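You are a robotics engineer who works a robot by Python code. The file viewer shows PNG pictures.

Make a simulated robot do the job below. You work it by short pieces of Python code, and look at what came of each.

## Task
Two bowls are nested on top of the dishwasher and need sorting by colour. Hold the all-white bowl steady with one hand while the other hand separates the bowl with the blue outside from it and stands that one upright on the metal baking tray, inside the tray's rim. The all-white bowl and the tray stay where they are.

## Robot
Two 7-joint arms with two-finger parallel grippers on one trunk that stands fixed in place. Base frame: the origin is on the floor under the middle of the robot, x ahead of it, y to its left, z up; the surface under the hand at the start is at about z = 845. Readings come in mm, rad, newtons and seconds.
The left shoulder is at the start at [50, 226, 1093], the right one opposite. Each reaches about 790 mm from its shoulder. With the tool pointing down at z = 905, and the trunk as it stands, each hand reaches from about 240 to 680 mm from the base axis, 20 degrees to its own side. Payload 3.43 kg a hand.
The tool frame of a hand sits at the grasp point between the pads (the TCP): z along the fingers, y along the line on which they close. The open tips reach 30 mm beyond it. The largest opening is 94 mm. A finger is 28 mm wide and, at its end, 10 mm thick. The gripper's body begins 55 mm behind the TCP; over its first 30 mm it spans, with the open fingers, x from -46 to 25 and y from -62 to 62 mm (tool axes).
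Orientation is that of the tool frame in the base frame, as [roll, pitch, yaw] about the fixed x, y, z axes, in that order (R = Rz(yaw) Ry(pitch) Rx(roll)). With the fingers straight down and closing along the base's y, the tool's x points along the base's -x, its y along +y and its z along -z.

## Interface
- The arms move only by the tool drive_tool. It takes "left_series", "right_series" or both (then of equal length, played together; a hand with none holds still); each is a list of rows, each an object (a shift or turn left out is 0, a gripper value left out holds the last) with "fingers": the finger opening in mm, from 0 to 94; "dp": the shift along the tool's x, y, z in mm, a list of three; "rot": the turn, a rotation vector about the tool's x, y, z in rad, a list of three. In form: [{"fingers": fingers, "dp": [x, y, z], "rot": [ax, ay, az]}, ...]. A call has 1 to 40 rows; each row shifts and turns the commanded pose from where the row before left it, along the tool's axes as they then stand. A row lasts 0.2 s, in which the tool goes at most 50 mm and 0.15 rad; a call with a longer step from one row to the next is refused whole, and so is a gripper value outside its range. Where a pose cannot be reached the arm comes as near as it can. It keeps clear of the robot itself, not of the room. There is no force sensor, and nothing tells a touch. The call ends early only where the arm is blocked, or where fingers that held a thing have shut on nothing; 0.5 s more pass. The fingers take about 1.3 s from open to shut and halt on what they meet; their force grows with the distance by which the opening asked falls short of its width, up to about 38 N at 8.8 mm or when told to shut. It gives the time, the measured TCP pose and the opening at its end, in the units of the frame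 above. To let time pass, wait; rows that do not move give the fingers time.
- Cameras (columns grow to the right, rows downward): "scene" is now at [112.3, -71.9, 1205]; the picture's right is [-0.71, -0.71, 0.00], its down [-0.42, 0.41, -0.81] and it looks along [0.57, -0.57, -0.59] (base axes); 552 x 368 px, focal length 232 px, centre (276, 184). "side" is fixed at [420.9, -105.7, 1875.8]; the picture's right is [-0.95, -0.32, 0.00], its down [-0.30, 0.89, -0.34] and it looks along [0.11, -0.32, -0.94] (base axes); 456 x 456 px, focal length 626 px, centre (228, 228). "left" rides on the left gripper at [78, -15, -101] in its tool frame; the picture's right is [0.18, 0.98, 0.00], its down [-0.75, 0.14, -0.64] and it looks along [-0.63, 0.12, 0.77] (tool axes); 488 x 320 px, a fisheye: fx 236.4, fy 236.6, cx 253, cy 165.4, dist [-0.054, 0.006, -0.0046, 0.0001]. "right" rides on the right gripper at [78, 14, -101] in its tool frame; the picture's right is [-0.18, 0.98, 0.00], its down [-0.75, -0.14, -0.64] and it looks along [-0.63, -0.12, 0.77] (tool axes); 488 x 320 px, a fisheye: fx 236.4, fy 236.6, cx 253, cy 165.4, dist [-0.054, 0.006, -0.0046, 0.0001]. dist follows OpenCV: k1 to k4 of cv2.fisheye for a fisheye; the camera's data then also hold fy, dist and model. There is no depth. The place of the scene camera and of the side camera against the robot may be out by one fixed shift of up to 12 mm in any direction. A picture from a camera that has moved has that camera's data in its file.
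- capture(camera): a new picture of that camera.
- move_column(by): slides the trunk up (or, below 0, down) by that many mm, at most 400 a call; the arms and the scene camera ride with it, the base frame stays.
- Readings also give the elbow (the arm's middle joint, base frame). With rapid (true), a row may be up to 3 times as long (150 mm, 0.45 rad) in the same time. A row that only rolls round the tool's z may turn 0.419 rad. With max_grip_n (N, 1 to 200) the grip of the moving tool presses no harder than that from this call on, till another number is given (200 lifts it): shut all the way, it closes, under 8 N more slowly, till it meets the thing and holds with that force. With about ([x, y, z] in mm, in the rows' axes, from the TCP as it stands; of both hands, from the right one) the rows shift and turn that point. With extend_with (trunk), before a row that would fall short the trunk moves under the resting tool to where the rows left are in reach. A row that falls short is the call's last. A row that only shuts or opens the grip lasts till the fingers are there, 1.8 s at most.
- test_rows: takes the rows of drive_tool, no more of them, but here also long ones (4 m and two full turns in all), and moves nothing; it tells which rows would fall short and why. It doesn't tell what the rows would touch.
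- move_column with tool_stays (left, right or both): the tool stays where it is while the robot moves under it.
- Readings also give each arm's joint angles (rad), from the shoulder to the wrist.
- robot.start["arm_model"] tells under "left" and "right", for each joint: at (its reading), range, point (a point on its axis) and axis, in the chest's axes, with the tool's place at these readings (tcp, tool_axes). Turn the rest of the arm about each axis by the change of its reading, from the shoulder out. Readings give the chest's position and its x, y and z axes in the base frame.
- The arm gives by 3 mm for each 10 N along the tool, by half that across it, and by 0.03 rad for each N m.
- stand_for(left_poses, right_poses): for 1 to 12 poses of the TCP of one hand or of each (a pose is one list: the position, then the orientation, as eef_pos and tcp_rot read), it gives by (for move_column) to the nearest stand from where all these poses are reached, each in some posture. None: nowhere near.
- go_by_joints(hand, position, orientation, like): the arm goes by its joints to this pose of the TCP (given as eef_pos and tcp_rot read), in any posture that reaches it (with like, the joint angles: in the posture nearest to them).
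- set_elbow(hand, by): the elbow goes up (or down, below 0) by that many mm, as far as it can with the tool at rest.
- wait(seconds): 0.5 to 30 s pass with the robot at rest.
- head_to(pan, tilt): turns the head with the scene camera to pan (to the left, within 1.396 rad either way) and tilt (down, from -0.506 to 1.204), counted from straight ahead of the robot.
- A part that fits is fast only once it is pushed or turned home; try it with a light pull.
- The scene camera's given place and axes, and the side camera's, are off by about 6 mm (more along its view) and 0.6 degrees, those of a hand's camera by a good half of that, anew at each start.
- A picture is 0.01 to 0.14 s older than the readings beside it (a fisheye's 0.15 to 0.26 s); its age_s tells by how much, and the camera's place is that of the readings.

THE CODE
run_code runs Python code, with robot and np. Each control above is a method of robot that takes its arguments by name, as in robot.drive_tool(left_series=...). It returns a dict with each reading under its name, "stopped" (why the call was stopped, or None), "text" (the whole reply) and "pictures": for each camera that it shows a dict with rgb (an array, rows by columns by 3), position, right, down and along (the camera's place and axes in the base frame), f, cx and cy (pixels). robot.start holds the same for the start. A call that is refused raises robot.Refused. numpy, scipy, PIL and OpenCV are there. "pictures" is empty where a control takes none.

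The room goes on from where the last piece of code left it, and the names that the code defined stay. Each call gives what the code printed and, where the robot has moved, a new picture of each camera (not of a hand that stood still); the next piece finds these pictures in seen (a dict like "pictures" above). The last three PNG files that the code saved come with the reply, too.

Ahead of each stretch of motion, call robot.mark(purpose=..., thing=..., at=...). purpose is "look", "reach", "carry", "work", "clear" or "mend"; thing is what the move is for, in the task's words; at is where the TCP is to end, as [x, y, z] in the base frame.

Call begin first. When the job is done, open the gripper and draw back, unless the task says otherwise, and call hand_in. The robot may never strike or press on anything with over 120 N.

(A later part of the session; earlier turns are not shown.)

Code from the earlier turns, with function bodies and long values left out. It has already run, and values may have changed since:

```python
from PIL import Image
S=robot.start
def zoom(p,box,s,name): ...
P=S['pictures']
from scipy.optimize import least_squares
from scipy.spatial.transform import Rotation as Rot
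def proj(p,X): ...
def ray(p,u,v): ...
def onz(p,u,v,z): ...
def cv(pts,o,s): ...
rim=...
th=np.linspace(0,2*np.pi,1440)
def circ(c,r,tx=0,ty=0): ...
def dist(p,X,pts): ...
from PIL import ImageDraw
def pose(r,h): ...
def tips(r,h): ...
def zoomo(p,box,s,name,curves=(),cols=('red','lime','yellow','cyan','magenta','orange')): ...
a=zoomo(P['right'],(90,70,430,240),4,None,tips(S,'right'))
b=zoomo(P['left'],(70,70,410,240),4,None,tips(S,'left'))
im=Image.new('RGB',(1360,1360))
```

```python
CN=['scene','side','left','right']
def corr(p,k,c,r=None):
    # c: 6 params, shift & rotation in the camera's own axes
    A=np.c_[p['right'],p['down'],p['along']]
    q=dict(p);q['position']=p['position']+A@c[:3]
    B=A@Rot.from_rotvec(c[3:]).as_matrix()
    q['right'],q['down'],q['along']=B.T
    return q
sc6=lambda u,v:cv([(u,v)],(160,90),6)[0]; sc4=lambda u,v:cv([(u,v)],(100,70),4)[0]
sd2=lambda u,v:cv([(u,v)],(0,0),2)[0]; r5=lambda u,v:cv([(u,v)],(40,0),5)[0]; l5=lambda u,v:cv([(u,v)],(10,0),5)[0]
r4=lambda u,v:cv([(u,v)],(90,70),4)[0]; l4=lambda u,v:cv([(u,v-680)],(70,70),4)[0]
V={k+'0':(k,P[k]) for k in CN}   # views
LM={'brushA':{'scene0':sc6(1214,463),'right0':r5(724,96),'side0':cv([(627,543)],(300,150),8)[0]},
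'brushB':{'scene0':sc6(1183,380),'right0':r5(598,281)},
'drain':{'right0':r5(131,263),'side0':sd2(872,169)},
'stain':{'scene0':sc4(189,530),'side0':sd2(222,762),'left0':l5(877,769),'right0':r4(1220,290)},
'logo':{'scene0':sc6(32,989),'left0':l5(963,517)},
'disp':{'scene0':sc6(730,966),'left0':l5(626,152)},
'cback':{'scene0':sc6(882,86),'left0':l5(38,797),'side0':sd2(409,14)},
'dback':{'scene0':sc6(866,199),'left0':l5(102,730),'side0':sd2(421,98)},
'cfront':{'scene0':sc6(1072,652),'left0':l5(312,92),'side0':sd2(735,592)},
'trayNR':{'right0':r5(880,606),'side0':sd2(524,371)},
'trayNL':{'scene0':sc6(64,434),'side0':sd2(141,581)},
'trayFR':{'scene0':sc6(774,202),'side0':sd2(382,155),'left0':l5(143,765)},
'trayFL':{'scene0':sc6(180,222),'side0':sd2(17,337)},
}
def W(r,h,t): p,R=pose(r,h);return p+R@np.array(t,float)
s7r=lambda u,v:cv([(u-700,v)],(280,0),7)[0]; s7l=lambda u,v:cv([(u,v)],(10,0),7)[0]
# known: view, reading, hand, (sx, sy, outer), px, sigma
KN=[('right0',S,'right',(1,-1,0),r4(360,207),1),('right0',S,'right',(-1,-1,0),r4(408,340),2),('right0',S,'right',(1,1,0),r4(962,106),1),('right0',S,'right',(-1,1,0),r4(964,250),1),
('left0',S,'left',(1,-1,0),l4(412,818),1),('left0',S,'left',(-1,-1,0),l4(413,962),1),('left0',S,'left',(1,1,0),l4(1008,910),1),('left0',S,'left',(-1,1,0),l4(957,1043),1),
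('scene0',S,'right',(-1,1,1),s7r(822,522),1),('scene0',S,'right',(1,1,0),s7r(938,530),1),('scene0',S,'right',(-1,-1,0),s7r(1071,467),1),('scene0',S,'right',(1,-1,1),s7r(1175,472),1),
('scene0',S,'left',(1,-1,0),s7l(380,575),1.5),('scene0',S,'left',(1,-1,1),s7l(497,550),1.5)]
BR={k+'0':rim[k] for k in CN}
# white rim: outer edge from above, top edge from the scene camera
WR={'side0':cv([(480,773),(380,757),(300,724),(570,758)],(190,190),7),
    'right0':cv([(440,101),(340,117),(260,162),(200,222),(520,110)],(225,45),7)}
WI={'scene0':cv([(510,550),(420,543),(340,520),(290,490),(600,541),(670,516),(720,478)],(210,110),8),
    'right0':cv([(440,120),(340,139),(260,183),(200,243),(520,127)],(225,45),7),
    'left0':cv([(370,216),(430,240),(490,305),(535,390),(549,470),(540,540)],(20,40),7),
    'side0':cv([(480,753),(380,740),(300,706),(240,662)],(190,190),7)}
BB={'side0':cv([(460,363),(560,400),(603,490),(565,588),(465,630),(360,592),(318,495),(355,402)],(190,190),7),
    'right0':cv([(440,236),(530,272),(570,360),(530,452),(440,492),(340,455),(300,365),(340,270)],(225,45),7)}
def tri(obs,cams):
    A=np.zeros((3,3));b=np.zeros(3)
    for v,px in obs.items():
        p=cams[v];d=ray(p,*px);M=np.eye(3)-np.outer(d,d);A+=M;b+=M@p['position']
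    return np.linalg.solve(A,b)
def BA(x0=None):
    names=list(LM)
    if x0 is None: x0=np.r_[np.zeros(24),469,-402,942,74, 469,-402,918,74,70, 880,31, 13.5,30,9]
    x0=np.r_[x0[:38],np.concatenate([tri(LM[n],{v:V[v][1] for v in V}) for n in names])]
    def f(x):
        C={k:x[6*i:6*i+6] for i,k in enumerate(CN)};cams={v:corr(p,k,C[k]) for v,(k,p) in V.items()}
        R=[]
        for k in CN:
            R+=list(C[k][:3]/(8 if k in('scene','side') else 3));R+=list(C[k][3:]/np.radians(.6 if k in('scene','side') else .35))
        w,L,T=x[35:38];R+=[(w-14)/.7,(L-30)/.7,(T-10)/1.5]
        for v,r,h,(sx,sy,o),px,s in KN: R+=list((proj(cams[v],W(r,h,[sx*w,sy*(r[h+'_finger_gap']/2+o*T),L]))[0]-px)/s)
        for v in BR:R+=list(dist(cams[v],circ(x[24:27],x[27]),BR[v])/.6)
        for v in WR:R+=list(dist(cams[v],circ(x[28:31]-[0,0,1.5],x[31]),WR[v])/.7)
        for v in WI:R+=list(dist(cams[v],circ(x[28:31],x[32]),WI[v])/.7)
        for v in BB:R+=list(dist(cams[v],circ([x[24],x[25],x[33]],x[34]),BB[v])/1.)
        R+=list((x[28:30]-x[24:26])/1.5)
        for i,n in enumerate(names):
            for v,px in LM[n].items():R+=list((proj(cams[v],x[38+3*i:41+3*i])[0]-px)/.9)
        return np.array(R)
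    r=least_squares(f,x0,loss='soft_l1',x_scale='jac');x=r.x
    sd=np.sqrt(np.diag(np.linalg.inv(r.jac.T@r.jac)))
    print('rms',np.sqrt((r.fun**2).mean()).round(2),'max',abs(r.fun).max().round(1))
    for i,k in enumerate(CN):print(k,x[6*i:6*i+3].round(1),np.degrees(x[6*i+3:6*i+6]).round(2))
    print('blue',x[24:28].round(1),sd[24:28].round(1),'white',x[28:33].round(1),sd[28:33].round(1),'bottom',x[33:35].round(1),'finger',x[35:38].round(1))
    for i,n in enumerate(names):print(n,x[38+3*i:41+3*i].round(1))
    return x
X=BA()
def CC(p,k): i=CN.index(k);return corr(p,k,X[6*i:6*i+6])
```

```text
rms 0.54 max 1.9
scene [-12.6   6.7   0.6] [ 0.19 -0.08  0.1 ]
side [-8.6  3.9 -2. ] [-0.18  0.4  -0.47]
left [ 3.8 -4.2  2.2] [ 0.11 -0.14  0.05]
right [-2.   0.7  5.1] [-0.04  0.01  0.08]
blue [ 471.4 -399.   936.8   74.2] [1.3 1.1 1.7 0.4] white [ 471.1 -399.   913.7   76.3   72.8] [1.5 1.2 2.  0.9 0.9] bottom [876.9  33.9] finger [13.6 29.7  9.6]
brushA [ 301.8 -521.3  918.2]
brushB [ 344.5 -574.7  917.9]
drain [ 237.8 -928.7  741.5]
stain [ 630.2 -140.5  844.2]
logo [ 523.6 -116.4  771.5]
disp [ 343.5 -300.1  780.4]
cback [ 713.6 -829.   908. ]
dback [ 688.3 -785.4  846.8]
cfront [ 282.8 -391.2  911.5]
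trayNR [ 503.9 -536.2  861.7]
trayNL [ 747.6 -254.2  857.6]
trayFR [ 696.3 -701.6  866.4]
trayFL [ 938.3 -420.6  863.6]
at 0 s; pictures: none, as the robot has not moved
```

```python
SIL={'scene0':cv([(262,490),(285,535),(320,580),(370,618),(430,645),(500,655),(570,645),(630,618),(680,578),(720,525),(742,475)],(210,110),8),
'left0':cv([(400,197),(460,208),(520,250),(565,320),(583,400),(575,480),(550,550)],(20,40),7)}
from scipy.spatial import ConvexHull
def prof(v,d): return v[0]-v[1]*d-v[2]*d**2/100-v[3]*d**4/1e6
ds=np.linspace(1,62,40)
def sil(p,v,c):
    pts=np.concatenate([circ(c-[0,0,d],prof(v,d))[::6] for d in ds]);q=proj(p,pts);return ConvexHull(q),pts
def f(v):
    R=[]
    for k in SIL:
        h,_=sil(CC(V[k][1],V[k][0]),v,X[28:31]);R+=list((SIL[k]@h.equations[:,:2].T+h.equations[:,2]).max(1))
    R+=[(v[0]-76)*.5,(prof(v,62)-36)*.1]
    return R
r=least_squares(f,[76,.1,.5,1]);PV=r.x;print(PV,np.round(r.fun,1));print([(d,round(prof(PV,d),1)) for d in (0,5,10,15,20,23,30,40,50,60)])
cs=[circ(X[24:27],X[27])]+[circ(X[28:31]-[0,0,d],prof(PV,d)) for d in (1,15,30,45,60)]
zoomo(CC(P['scene'],'scene'),(230,130,320,205),12,'a.png',cs)
zoomo(CC(P['left'],'left'),(35,55,125,145),10,'b.png',cs)
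```

```text
[7.60454415e+01 3.15764537e-02 8.47136701e-01 1.27988088e-01] [ 0.2  0.3  0.5  0.4  0.2 -0.1  0.1  0.2  0.1 -0.2 -0.3 -0.2 -0.2 -0.6
 -0.4 -0.  -0.   0.2  0.   0.4]
[(0, np.float64(76.0)), (5, np.float64(75.7)), (10, np.float64(74.9)), (15, np.float64(73.7)), (20, np.float64(72.0)), (23, np.float64(70.8)), (30, np.float64(67.4)), (40, np.float64(60.9)), (50, np.float64(52.5)), (60, np.float64(42.0))]
at 0 s; pictures: a.png, b.png
```

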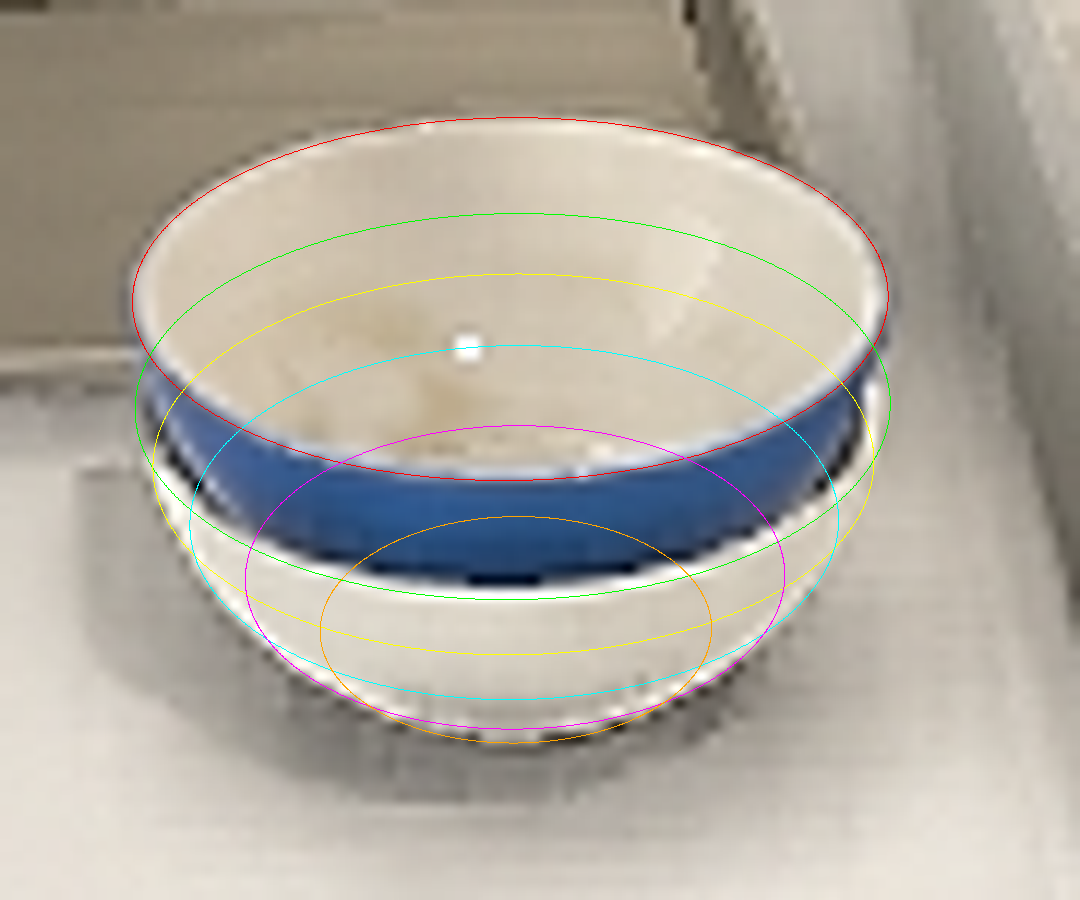

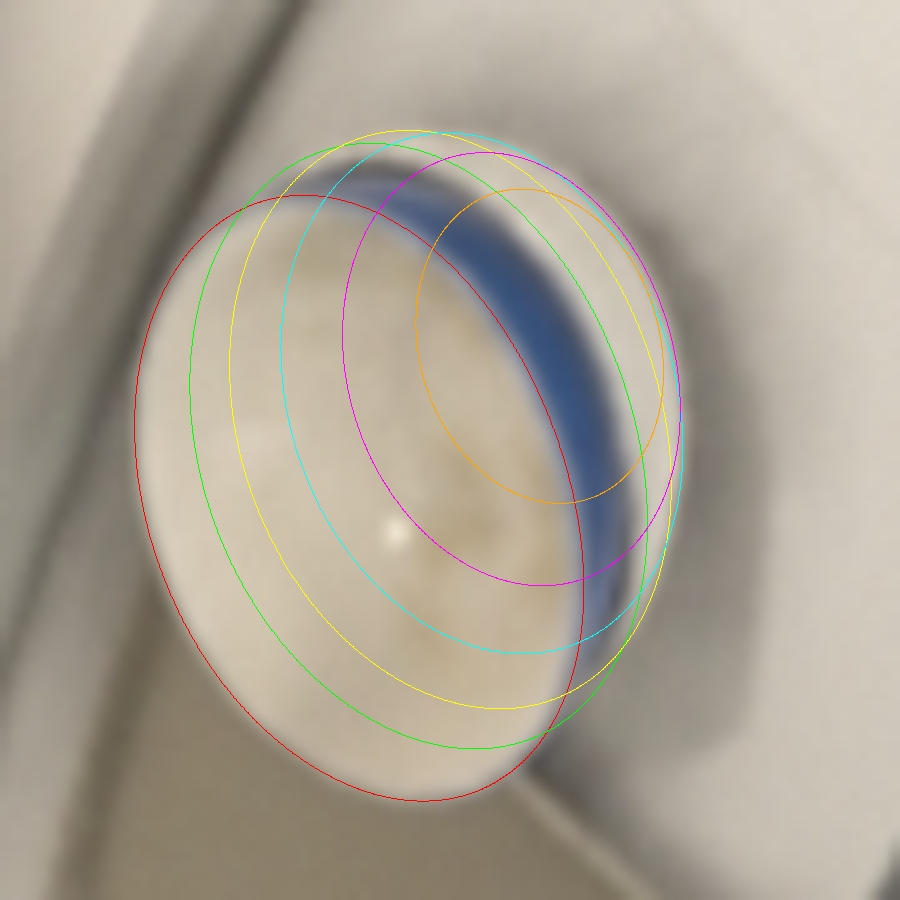

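```python
from scipy.spatial.transform import Slerp
rad=np.radians
def RL(phi,al):
    u=np.array([np.cos(rad(phi)),np.sin(rad(phi)),0]);k=np.array([0,0,1.])
    z=-u*np.cos(rad(al))-k*np.sin(rad(al));x=-u*np.sin(rad(al))+k*np.cos(rad(al))
    return np.c_[x,np.cross(z,x),z],u
def RR(phi,t):
    u=np.array([np.cos(rad(phi)),np.sin(rad(phi)),0]);k=np.array([0,0,1.])
    z=-u*np.sin(rad(t))-k*np.cos(rad(t));x=np.cross(u,k)
    return np.c_[x,np.cross(z,x),z],u
def rows_of(poses,fing=None):
    out=[]
    for i in range(1,len(poses)):
        p0,R0=poses[i-1];p1,R1=poses[i]
        d={'dp':[float(a) for a in R0.T@(p1-p0)],'rot':[float(a) for a in Rot.from_matrix(R0.T@R1).as_rotvec()]}
        if fing is not None:d['fingers']=float(fing[i-1] if hasattr(fing,'__len__') else fing)
        out.append(d)
    return out
def ease(n,a=.25):
    t=(np.arange(n)+.5)/n;v=np.minimum(1,np.minimum(t,1-t)/a);return np.r_[0,np.cumsum(v)/v.sum()].clip(0,1)
def bez(pts,s):
    pts=[np.array(p,float) for p in pts]
    while len(pts)>1:pts=[a*(1-s)+b*s for a,b in zip(pts,pts[1:])]
    return pts[0]
def path(pts,R0,R1,n):
    sl=Slerp([0,1],Rot.from_matrix([R0,R1]));return [(bez(pts,s),sl(s).as_matrix()) for s in ease(n)]
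PHL,AL,PHR,TR=115,28,220,17
def left_goal(c,Rw,gap=91,above=4.):
    R,u=RL(PHL,AL);con=c+u*np.sqrt(Rw**2-(gap/2)**2)-[0,0,1]
    return con-R[:,0]*(13.6-(above+1)/np.cos(rad(AL)))-R[:,2]*29.7,R
def right_goal(c,rmid,depth=18):
    R,u=RR(PHR,TR);return c+u*rmid+R[:,2]*(depth-29.7),R
gl,Rl=left_goal(X[28:31],75.7);gr,Rr=right_goal(X[24:27],73.7)
print(gl,gr,Rr.round(2))
pl,R0l=pose(S,'left');pr,R0r=pose(S,'right')
prel=gl-Rl[:,2]*35;prer=gr-Rr[:,2]*45
n=24
PL=path([pl,prel-Rl[:,2]*90+[0,0,30],prel],R0l,Rl,n);PR=path([pr,prer-Rr[:,2]*60,prer],R0r,Rr,n)
Lr=rows_of(PL,94);Rrw=rows_of(PR,34)
print(max(np.linalg.norm(r['rot']) for r in Lr),max(np.linalg.norm(r['dp']) for r in Lr))
t=robot.test_rows(left_series=Lr+[{'dp':[0,0,35]}],right_series=Rrw+[{'dp':[0,0,45]}]);print(t['text'])
def six(p,R):return [float(a) for a in np.r_[p,Rot.from_matrix(R).as_euler('xyz')]]
Rp,up=RR(170,TR);pp=np.array([675,-508,0])+up*77+[0,0,gr[2]-21]
print(robot.stand_for(left_poses=[six(gl,Rl)],right_poses=[six(gr,Rr),six(gr+[0,0,90],Rr),six(pp,Rp),six(pp+[0,0,100],Rp)])['text'])
```

```text
[ 432.8771086  -317.01753258  919.64229456] [ 412.32567616 -448.56671522  947.98739402] [[-0.64  0.73  0.22]
 [ 0.77  0.61  0.19]
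 [ 0.    0.29 -0.96]]
0.12119223636219342 26.219577934044487
every row is in reach
by: 100.0
at 0 s; pictures: scene, side
```

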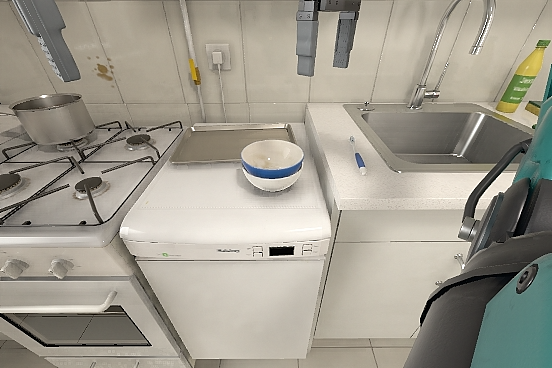

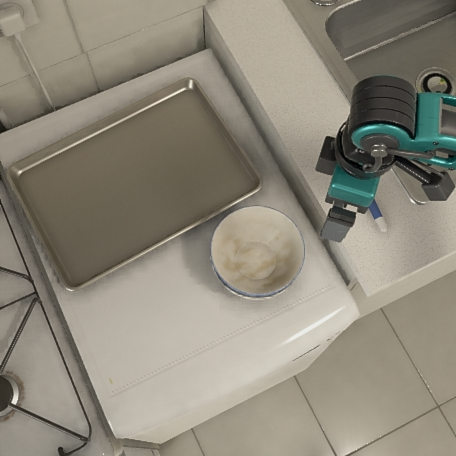

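```python
print('L',robot.stand_for(left_poses=[six(gl,Rl)])['text'])
for nm,p_,R_ in [('grasp',gr,Rr),('lift',gr+[0,0,70],Rr),('place',pp,Rp),('above',pp+[0,0,60],Rp),('above100',pp+[0,0,100],Rp)]:
    print(nm,robot.stand_for(right_poses=[six(p_,R_)])['text'])
seq=PR[::3]+[(gr,Rr),(gr+[0,0,70],Rr),(pp+[0,0,80],Rp),(pp,Rp),(pp-Rp[:,2]*80,Rp)]
print(robot.test_rows(right_series=rows_of(seq))['text'])
```

```text
L by: -100.0
grasp by: 0.0
lift by: 0.0
place by: 0.0
above by: 0.0
above100 by: 100.0
every row is in reach
at 0 s; pictures: scene, side
```

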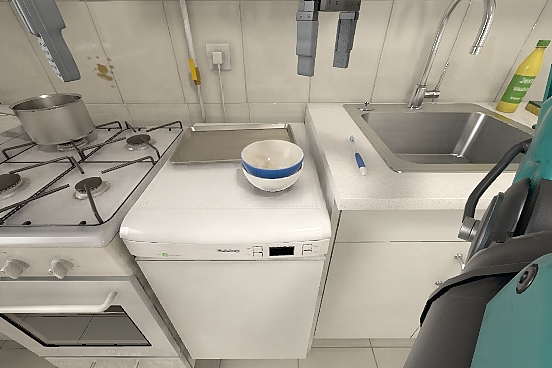

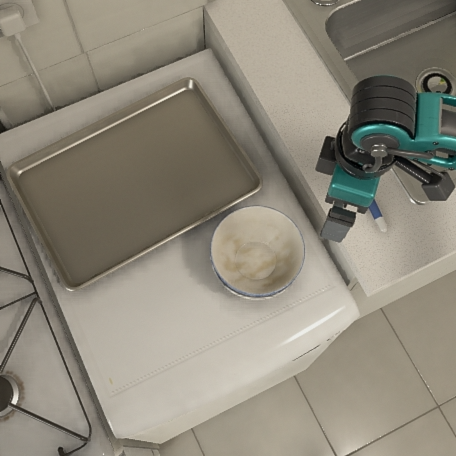

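```python
AM=S['arm_model'];CH=np.array(S['chest position'])
def fk(h,q):
    m=AM[h];R=np.eye(3);t=np.zeros(3);pts=[]
    for i in range(7):
        a=np.array(m['axis'][i]);p=np.array(m['point'][i]);pts.append(R@p+t+CH)
        Ri=Rot.from_rotvec(a/np.linalg.norm(a)*(q[i]-m['at'][i])).as_matrix()
        t=R@(p-Ri@p)+t;R=R@Ri
    return R@np.array(m['tcp'])+t+CH,R@np.array(m['tool_axes']).T,pts
def ik(h,p,R,q0):
    rg=np.array(AM[h]['range'])
    def f(q):
        a,B,_=fk(h,q);return np.r_[a-p,200*Rot.from_matrix(B.T@R).as_rotvec(),2*(q-q0)]
    r=least_squares(f,np.clip(q0,rg[:,0]+1e-3,rg[:,1]-1e-3),bounds=(rg[:,0],rg[:,1]));return r.x,np.linalg.norm(r.fun[:6])
for h,sq in(('left',PL[::3]+[(gl,Rl)]),('right',seq)):
    q=np.array(AM[h]['at'])
    for p_,R_ in sq:
        q,e=ik(h,p_,R_,q);pts=fk(h,q)[2];print(h,p_.round(),q.round(2),round(e,1),'elbow',pts[3].round(),'wrist',pts[5].round())
```

```text
left [ 346.  -30. 1195.] [ 2.14  0.09 -1.27  1.37 -1.04  1.97 -1.66] 0.0 elbow [ 304.  234. 1260.] wrist [ 346.  -29. 1385.]
left [ 350.  -45. 1179.] [ 2.1   0.08 -1.29  1.37 -1.04  1.91 -1.58] 0.0 elbow [ 310.  230. 1251.] wrist [ 355.  -36. 1369.]
left [ 360.  -89. 1136.] [ 2.    0.05 -1.33  1.39 -1.07  1.7  -1.36] 0.0 elbow [ 325.  221. 1224.] wrist [ 376.  -52. 1322.]
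left [ 372. -142. 1083.] [ 1.87  0.02 -1.39  1.42 -1.14  1.41 -1.08] 0.0 elbow [ 340.  214. 1186.] wrist [ 392.  -67. 1257.]
left [ 385. -188. 1037.] [ 1.76  0.01 -1.46  1.46 -1.26  1.1  -0.77] 0.0 elbow [ 349.  208. 1151.] wrist [ 396.  -80. 1192.]
left [ 397. -228.  997.] [ 1.66 -0.02 -1.55  1.49 -1.49  0.8  -0.37] 0.0 elbow [ 352.  199. 1121.] wrist [ 388.  -93. 1130.]
left [ 408. -262.  963.] [ 1.49 -0.08 -1.55  1.49 -1.97  0.68  0.19] 0.1 elbow [ 351.  182. 1068.] wrist [ 371. -112. 1074.]
left [ 417. -283.  942.] [ 1.29 -0.14 -1.48  1.46 -2.38  0.72  0.56] 0.0 elbow [ 338.  163. 1013.] wrist [ 355. -130. 1036.]
left [ 420. -289.  936.] [ 1.23 -0.17 -1.45  1.45 -2.51  0.74  0.67] 0.0 elbow [330. 156. 996.] wrist [ 349. -137. 1025.]
left [ 433. -317.  920.] [ 1.22 -0.27 -1.48  1.26 -2.49  0.66  0.61] 0.0 elbow [322. 127. 996.] wrist [ 362. -165. 1009.]
right [ 377. -438. 1151.] [-0.14  2.18  0.39  1.51 -0.97  1.79 -2.97] 0.0 elbow [  94. -471. 1267.] wrist [ 377. -438. 1341.]
right [ 378. -441. 1143.] [-0.14  2.16  0.38  1.52 -0.98  1.77 -2.93] 0.0 elbow [  93. -474. 1262.] wrist [ 377. -443. 1333.]
right [ 381. -447. 1118.] [-0.13  2.1   0.34  1.56 -1.    1.71 -2.83] 0.0 elbow [  89. -484. 1248.] wrist [ 377. -455. 1308.]
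right [ 385. -454. 1088.] [-0.11  2.03  0.28  1.6  -1.03  1.63 -2.7 ] 0.0 elbow [  85. -495. 1230.] wrist [ 375. -470. 1277.]
right [ 389. -458. 1060.] [-0.09  1.97  0.22  1.63 -1.06  1.56 -2.56] 0.0 elbow [  80. -504. 1211.] wrist [ 372. -481. 1248.]
right [ 394. -460. 1034.] [-0.05  1.9   0.16  1.66 -1.1   1.49 -2.42] 0.0 elbow [  76. -511. 1193.] wrist [ 368. -488. 1221.]
right [ 398. -460. 1011.] [-0.01  1.84  0.1   1.7  -1.14  1.42 -2.27] 0.0 elbow [  71. -517. 1175.] wrist [ 364. -492. 1196.]
right [ 401. -458.  996.] [ 0.04  1.8   0.04  1.73 -1.18  1.37 -2.16] 0.0 elbow [  68. -521. 1163.] wrist [ 361. -493. 1178.]
right [ 402. -457.  991.] [ 0.06  1.79  0.01  1.74 -1.19  1.35 -2.12] 0.0 elbow [  67. -522. 1159.] wrist [ 360. -493. 1173.]
right [ 412. -449.  948.] [-0.12  1.79  0.06  1.75 -1.22  1.21 -2.11] 0.0 elbow [  79. -521. 1156.] wrist [ 370. -484. 1130.]
right [ 412. -449. 1018.] [-0.07  1.88  0.14  1.7  -1.1   1.34 -2.12] 0.0 elbow [  77. -514. 1186.] wrist [ 370. -484. 1200.]
right [ 599. -495. 1007.] [-0.98  2.46  0.43  0.8  -0.73  1.14 -1.61] 0.1 elbow [ 260. -410. 1212.] wrist [ 544. -485. 1189.]
right [ 599. -495.  927.] [-1.09  2.43  0.43  0.88 -0.73  0.97 -1.59] 0.0 elbow [ 268. -418. 1184.] wrist [ 544. -485. 1109.]
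right [ 576. -491. 1003.] [-0.85  2.4   0.36  1.   -0.78  1.08 -1.54] 0.0 elbow [ 235. -425. 1229.] wrist [ 521. -481. 1185.]
at 0 s; pictures: none, as the robot has not moved
```

```python
PHL=109
gl,Rl=left_goal(X[28:31],75.7);prel=gl-Rl[:,2]*30;prer=gr-Rr[:,2]*42
n=22
PL=path([pl,prel-Rl[:,2]*90+[0,0,30],prel],R0l,Rl,n);PR=path([pr,prer-Rr[:,2]*60,prer],R0r,Rr,n)
Lr=rows_of(PL,94);Rrw=rows_of(PR,np.linspace(90,30,n))
t=robot.test_rows(left_series=Lr+[{'dp':[0,0,32]}],right_series=Rrw+[{'dp':[0,0,45]}]);print(t['text'])
if 'every row is in reach' in t['text']:
    robot.mark(purpose='reach',thing='all-white bowl (left hand) and bowl with the blue outside (right hand)',at=[float(a) for a in prel])
    r1=robot.drive_tool(left_series=Lr,right_series=Rrw);print(r1['text']);print(prel,prer)
```

```text
every row is in reach
time_s: 7.3
left_eef_pos: [430.7, -287.5, 933.7]
left_tcp_rot: [-3.133, -1.08, -1.246]
left_finger_gap: 94.1
left_joint angles: [1.703, -0.208, -1.955, 1.375, 0.703, -0.279, -1.939]
left_elbow: [341.8, 145.9, 1126.8]
right_eef_pos: [401.6, -457.7, 987.4]
right_tcp_rot: [2.846, 0.003, 2.271]
right_finger_gap: 29.7
right_joint angles: [0.049, 1.773, 0.017, 1.74, -1.21, 1.347, -2.115]
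right_elbow: [66.4, -524.1, 1156.7]
left joints allow a turn about the tool's z of: [2.793, -3.491]
right joints allow a turn about the tool's z of: [5.76, -0.873]
trunk travel left (down, up): [-121.0, 146.0]
chest position: [1.3, -0.3, 1096.0]
chest axes: [[1.0, 0.0, -0.0001], [0.0, 1.0, 0.0], [0.0001, 0.0, 1.0]]
head pan, tilt: [-0.782, 0.628]
[ 433.03147575 -288.42562695  933.72644145] [ 402.91894793 -456.45989741  988.15219377]
at 7 s; pictures: scene, right, left, side
```

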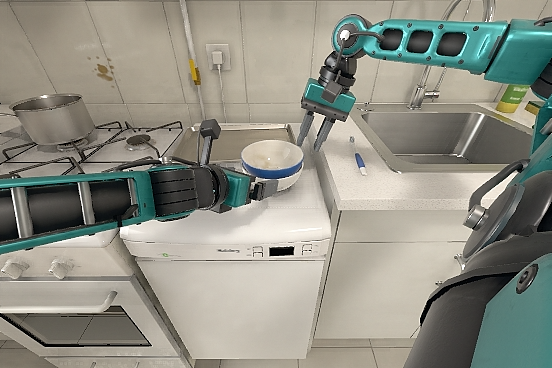

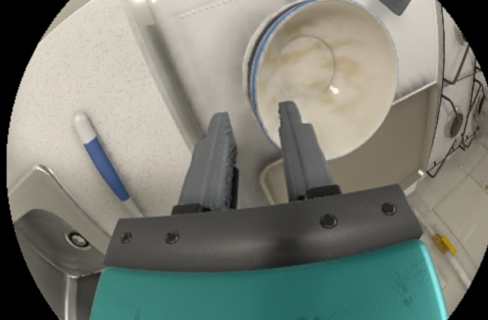

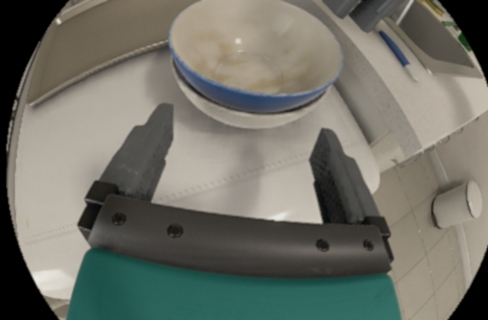

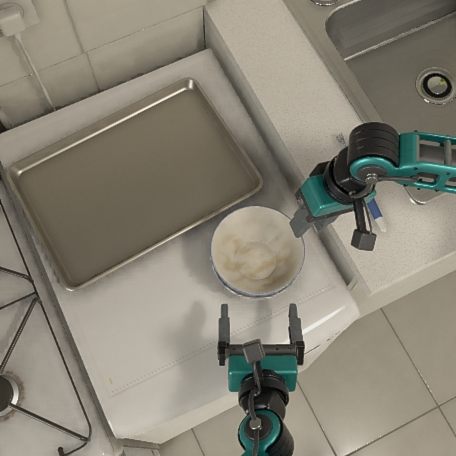

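```python
P1=dict(seen)
cs=[circ(X[24:27],X[27]),circ(X[28:31]-[0,0,1.5],X[31])]
tp=tips(r1,'left')+tips(r1,'right')
zoomo(CC(P1['left'],'left'),(150,0,390,180),6,'a.png',cs+tp)
zoomo(CC(P1['right'],'right'),(190,0,430,180),6,'b.png',cs+tp)
zoomo(CC(P1['side'],'side'),(190,190,340,350),7,'c.png',cs+tp)
for k in('left','right'):
    for r_,p_ in((S,P),(r1,P1)):
        p,R=pose(r_,k);print(k,(R.T@(p_[k]['position']-p)).round(1),(R.T@p_[k]['along']).round(4),(R.T@p_[k]['right']).round(4))
print(P1['scene']['position'])
```

```text
left [  76.2  -13.  -101.3] [-0.6316  0.117   0.7664] [1.825e-01 9.832e-01 2.000e-04]
left [  76.3  -16.2 -101.2] [-0.6296  0.1182  0.7679] [ 1.845e-01  9.828e-01 -1.000e-04]
right [  77.6   13.5 -101.1] [-0.6323 -0.1161  0.766 ] [-0.1819  0.9833 -0.0011]
right [  77.    16.3 -101.6] [-0.6294 -0.1187  0.7679] [-1.842e-01  9.829e-01  9.000e-04]
[ 112.4  -71.9 1205.9]
at 7 s; pictures: a.png, b.png, c.png
```

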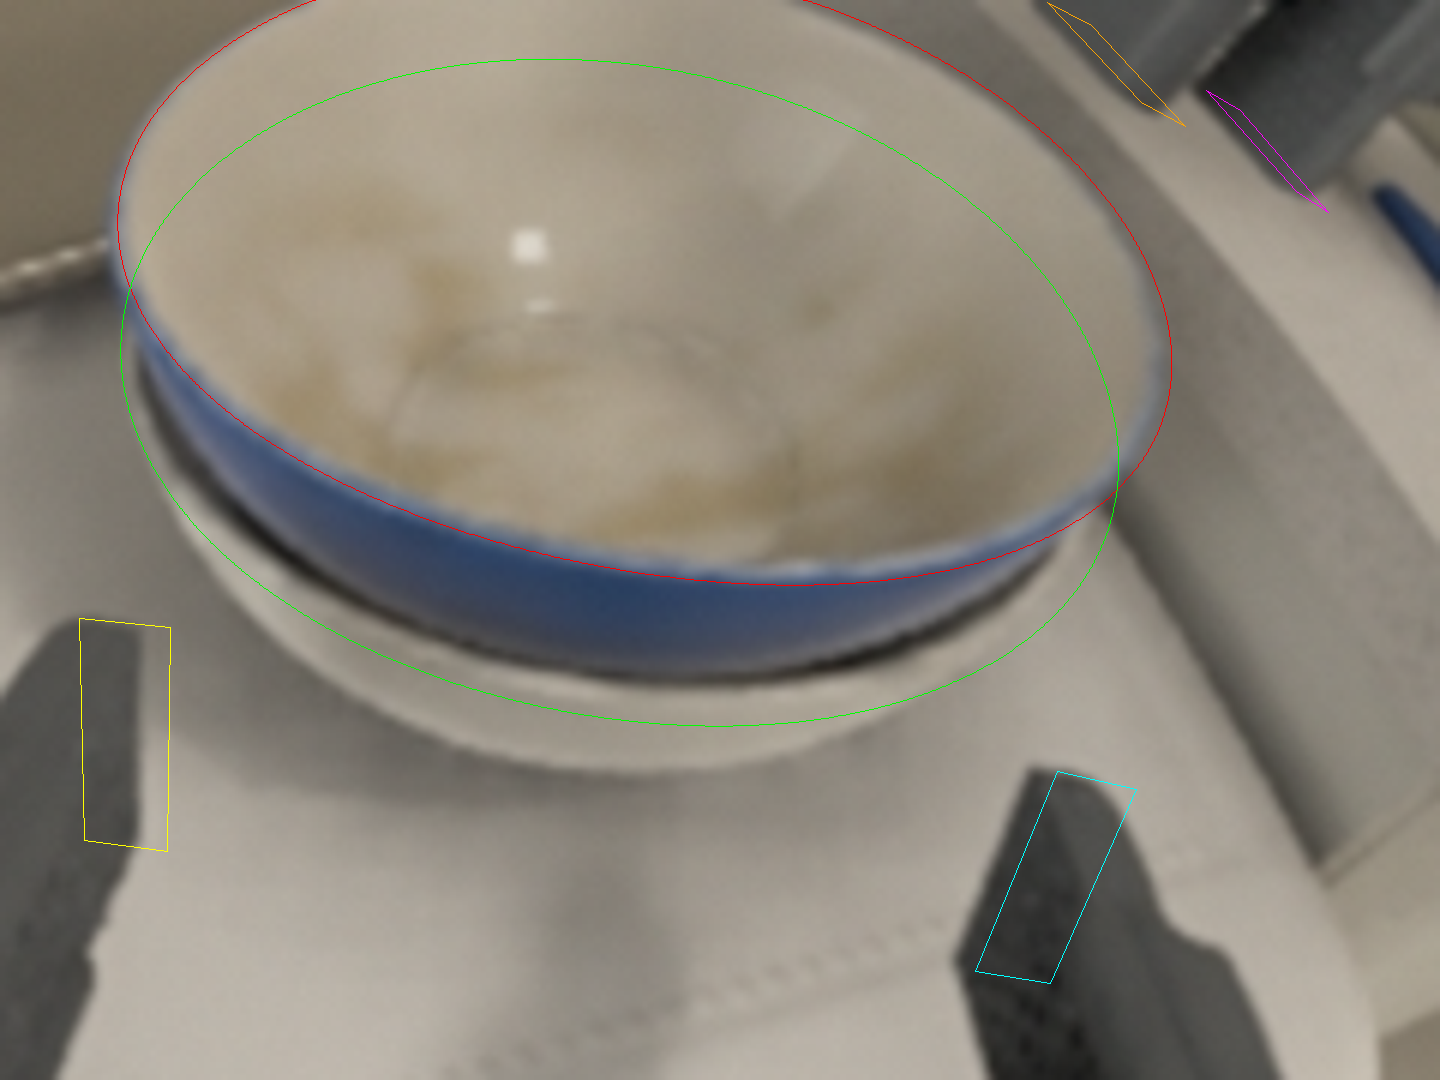

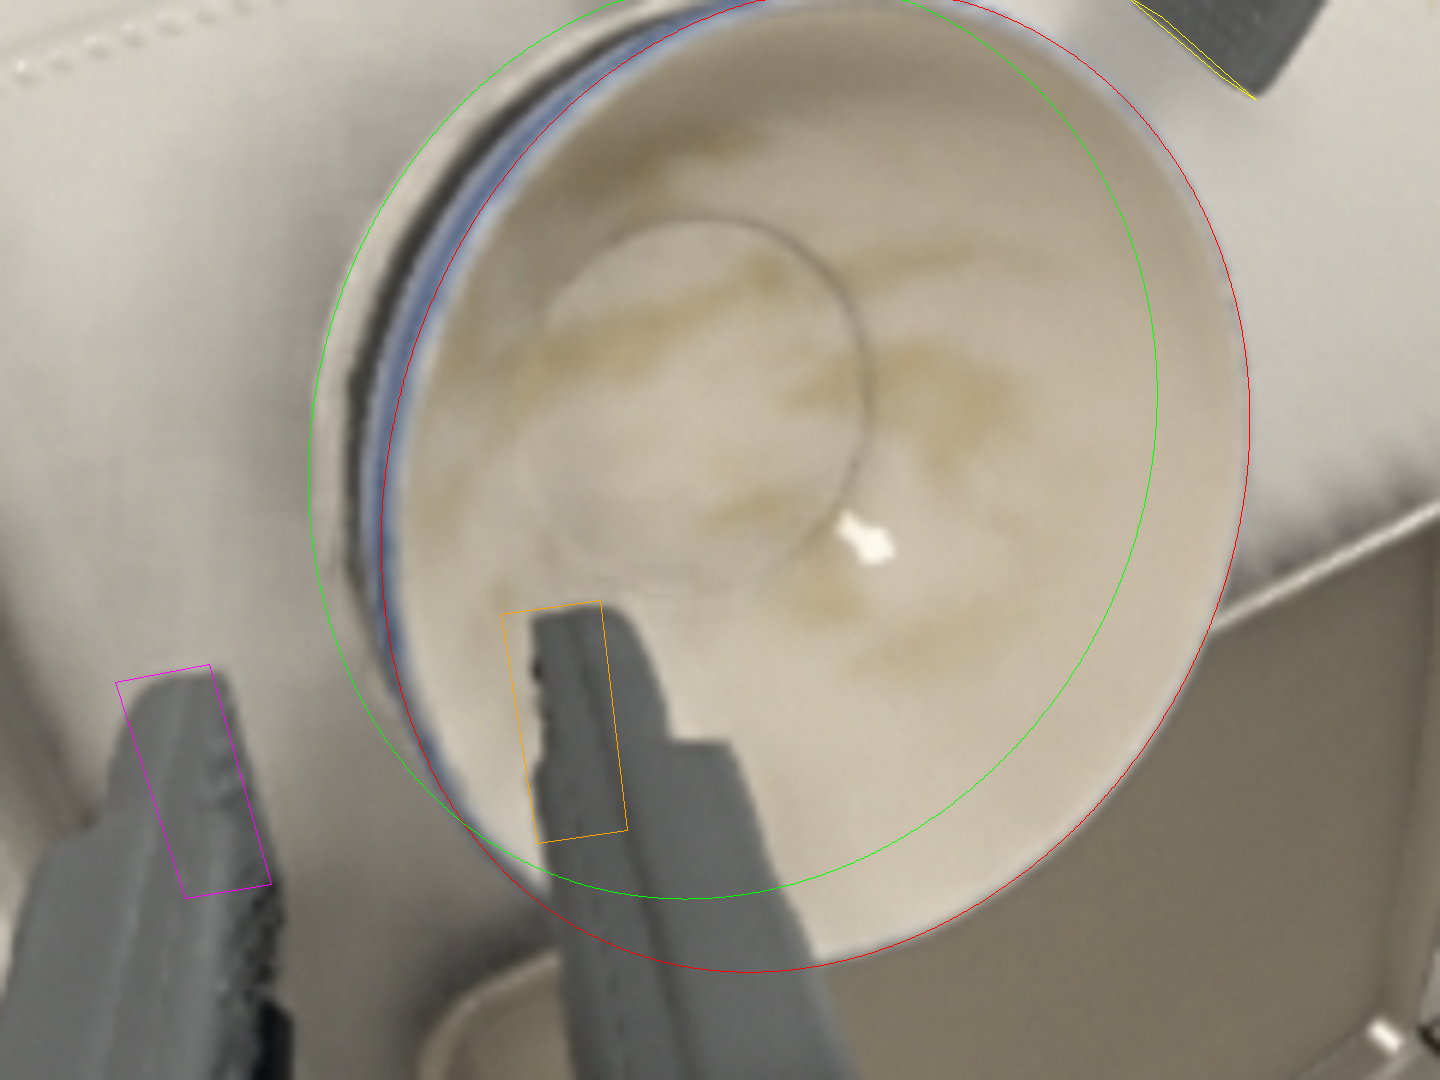

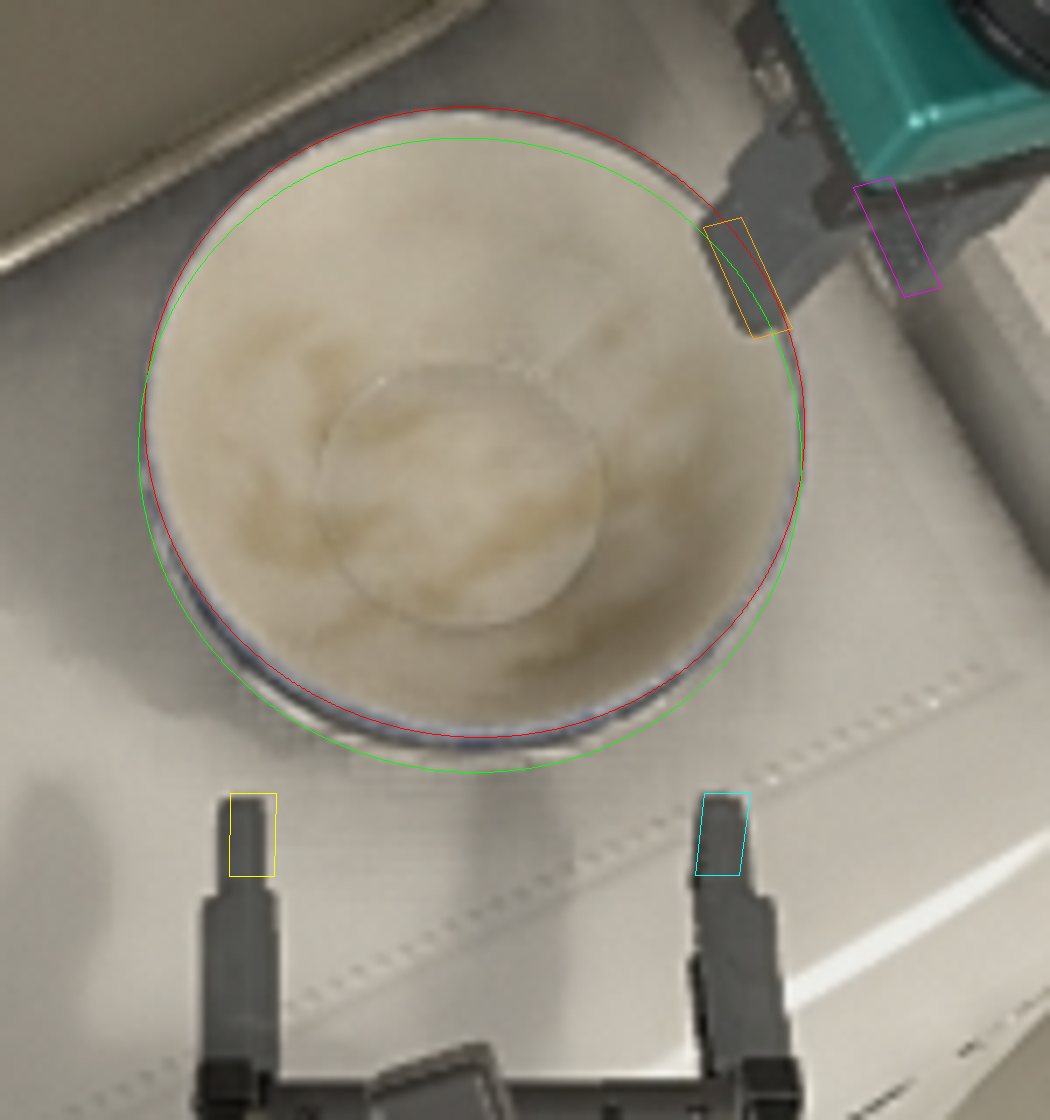

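```python
zoom(P1['left'],(150,0,390,180),6,'a.png')
zoom(P1['right'],(190,0,430,180),6,'b.png')
zoom(P1['scene'],(230,115,340,210),12,'c.png')
```

```text
at 7 s; pictures: a.png, b.png, c.png
```

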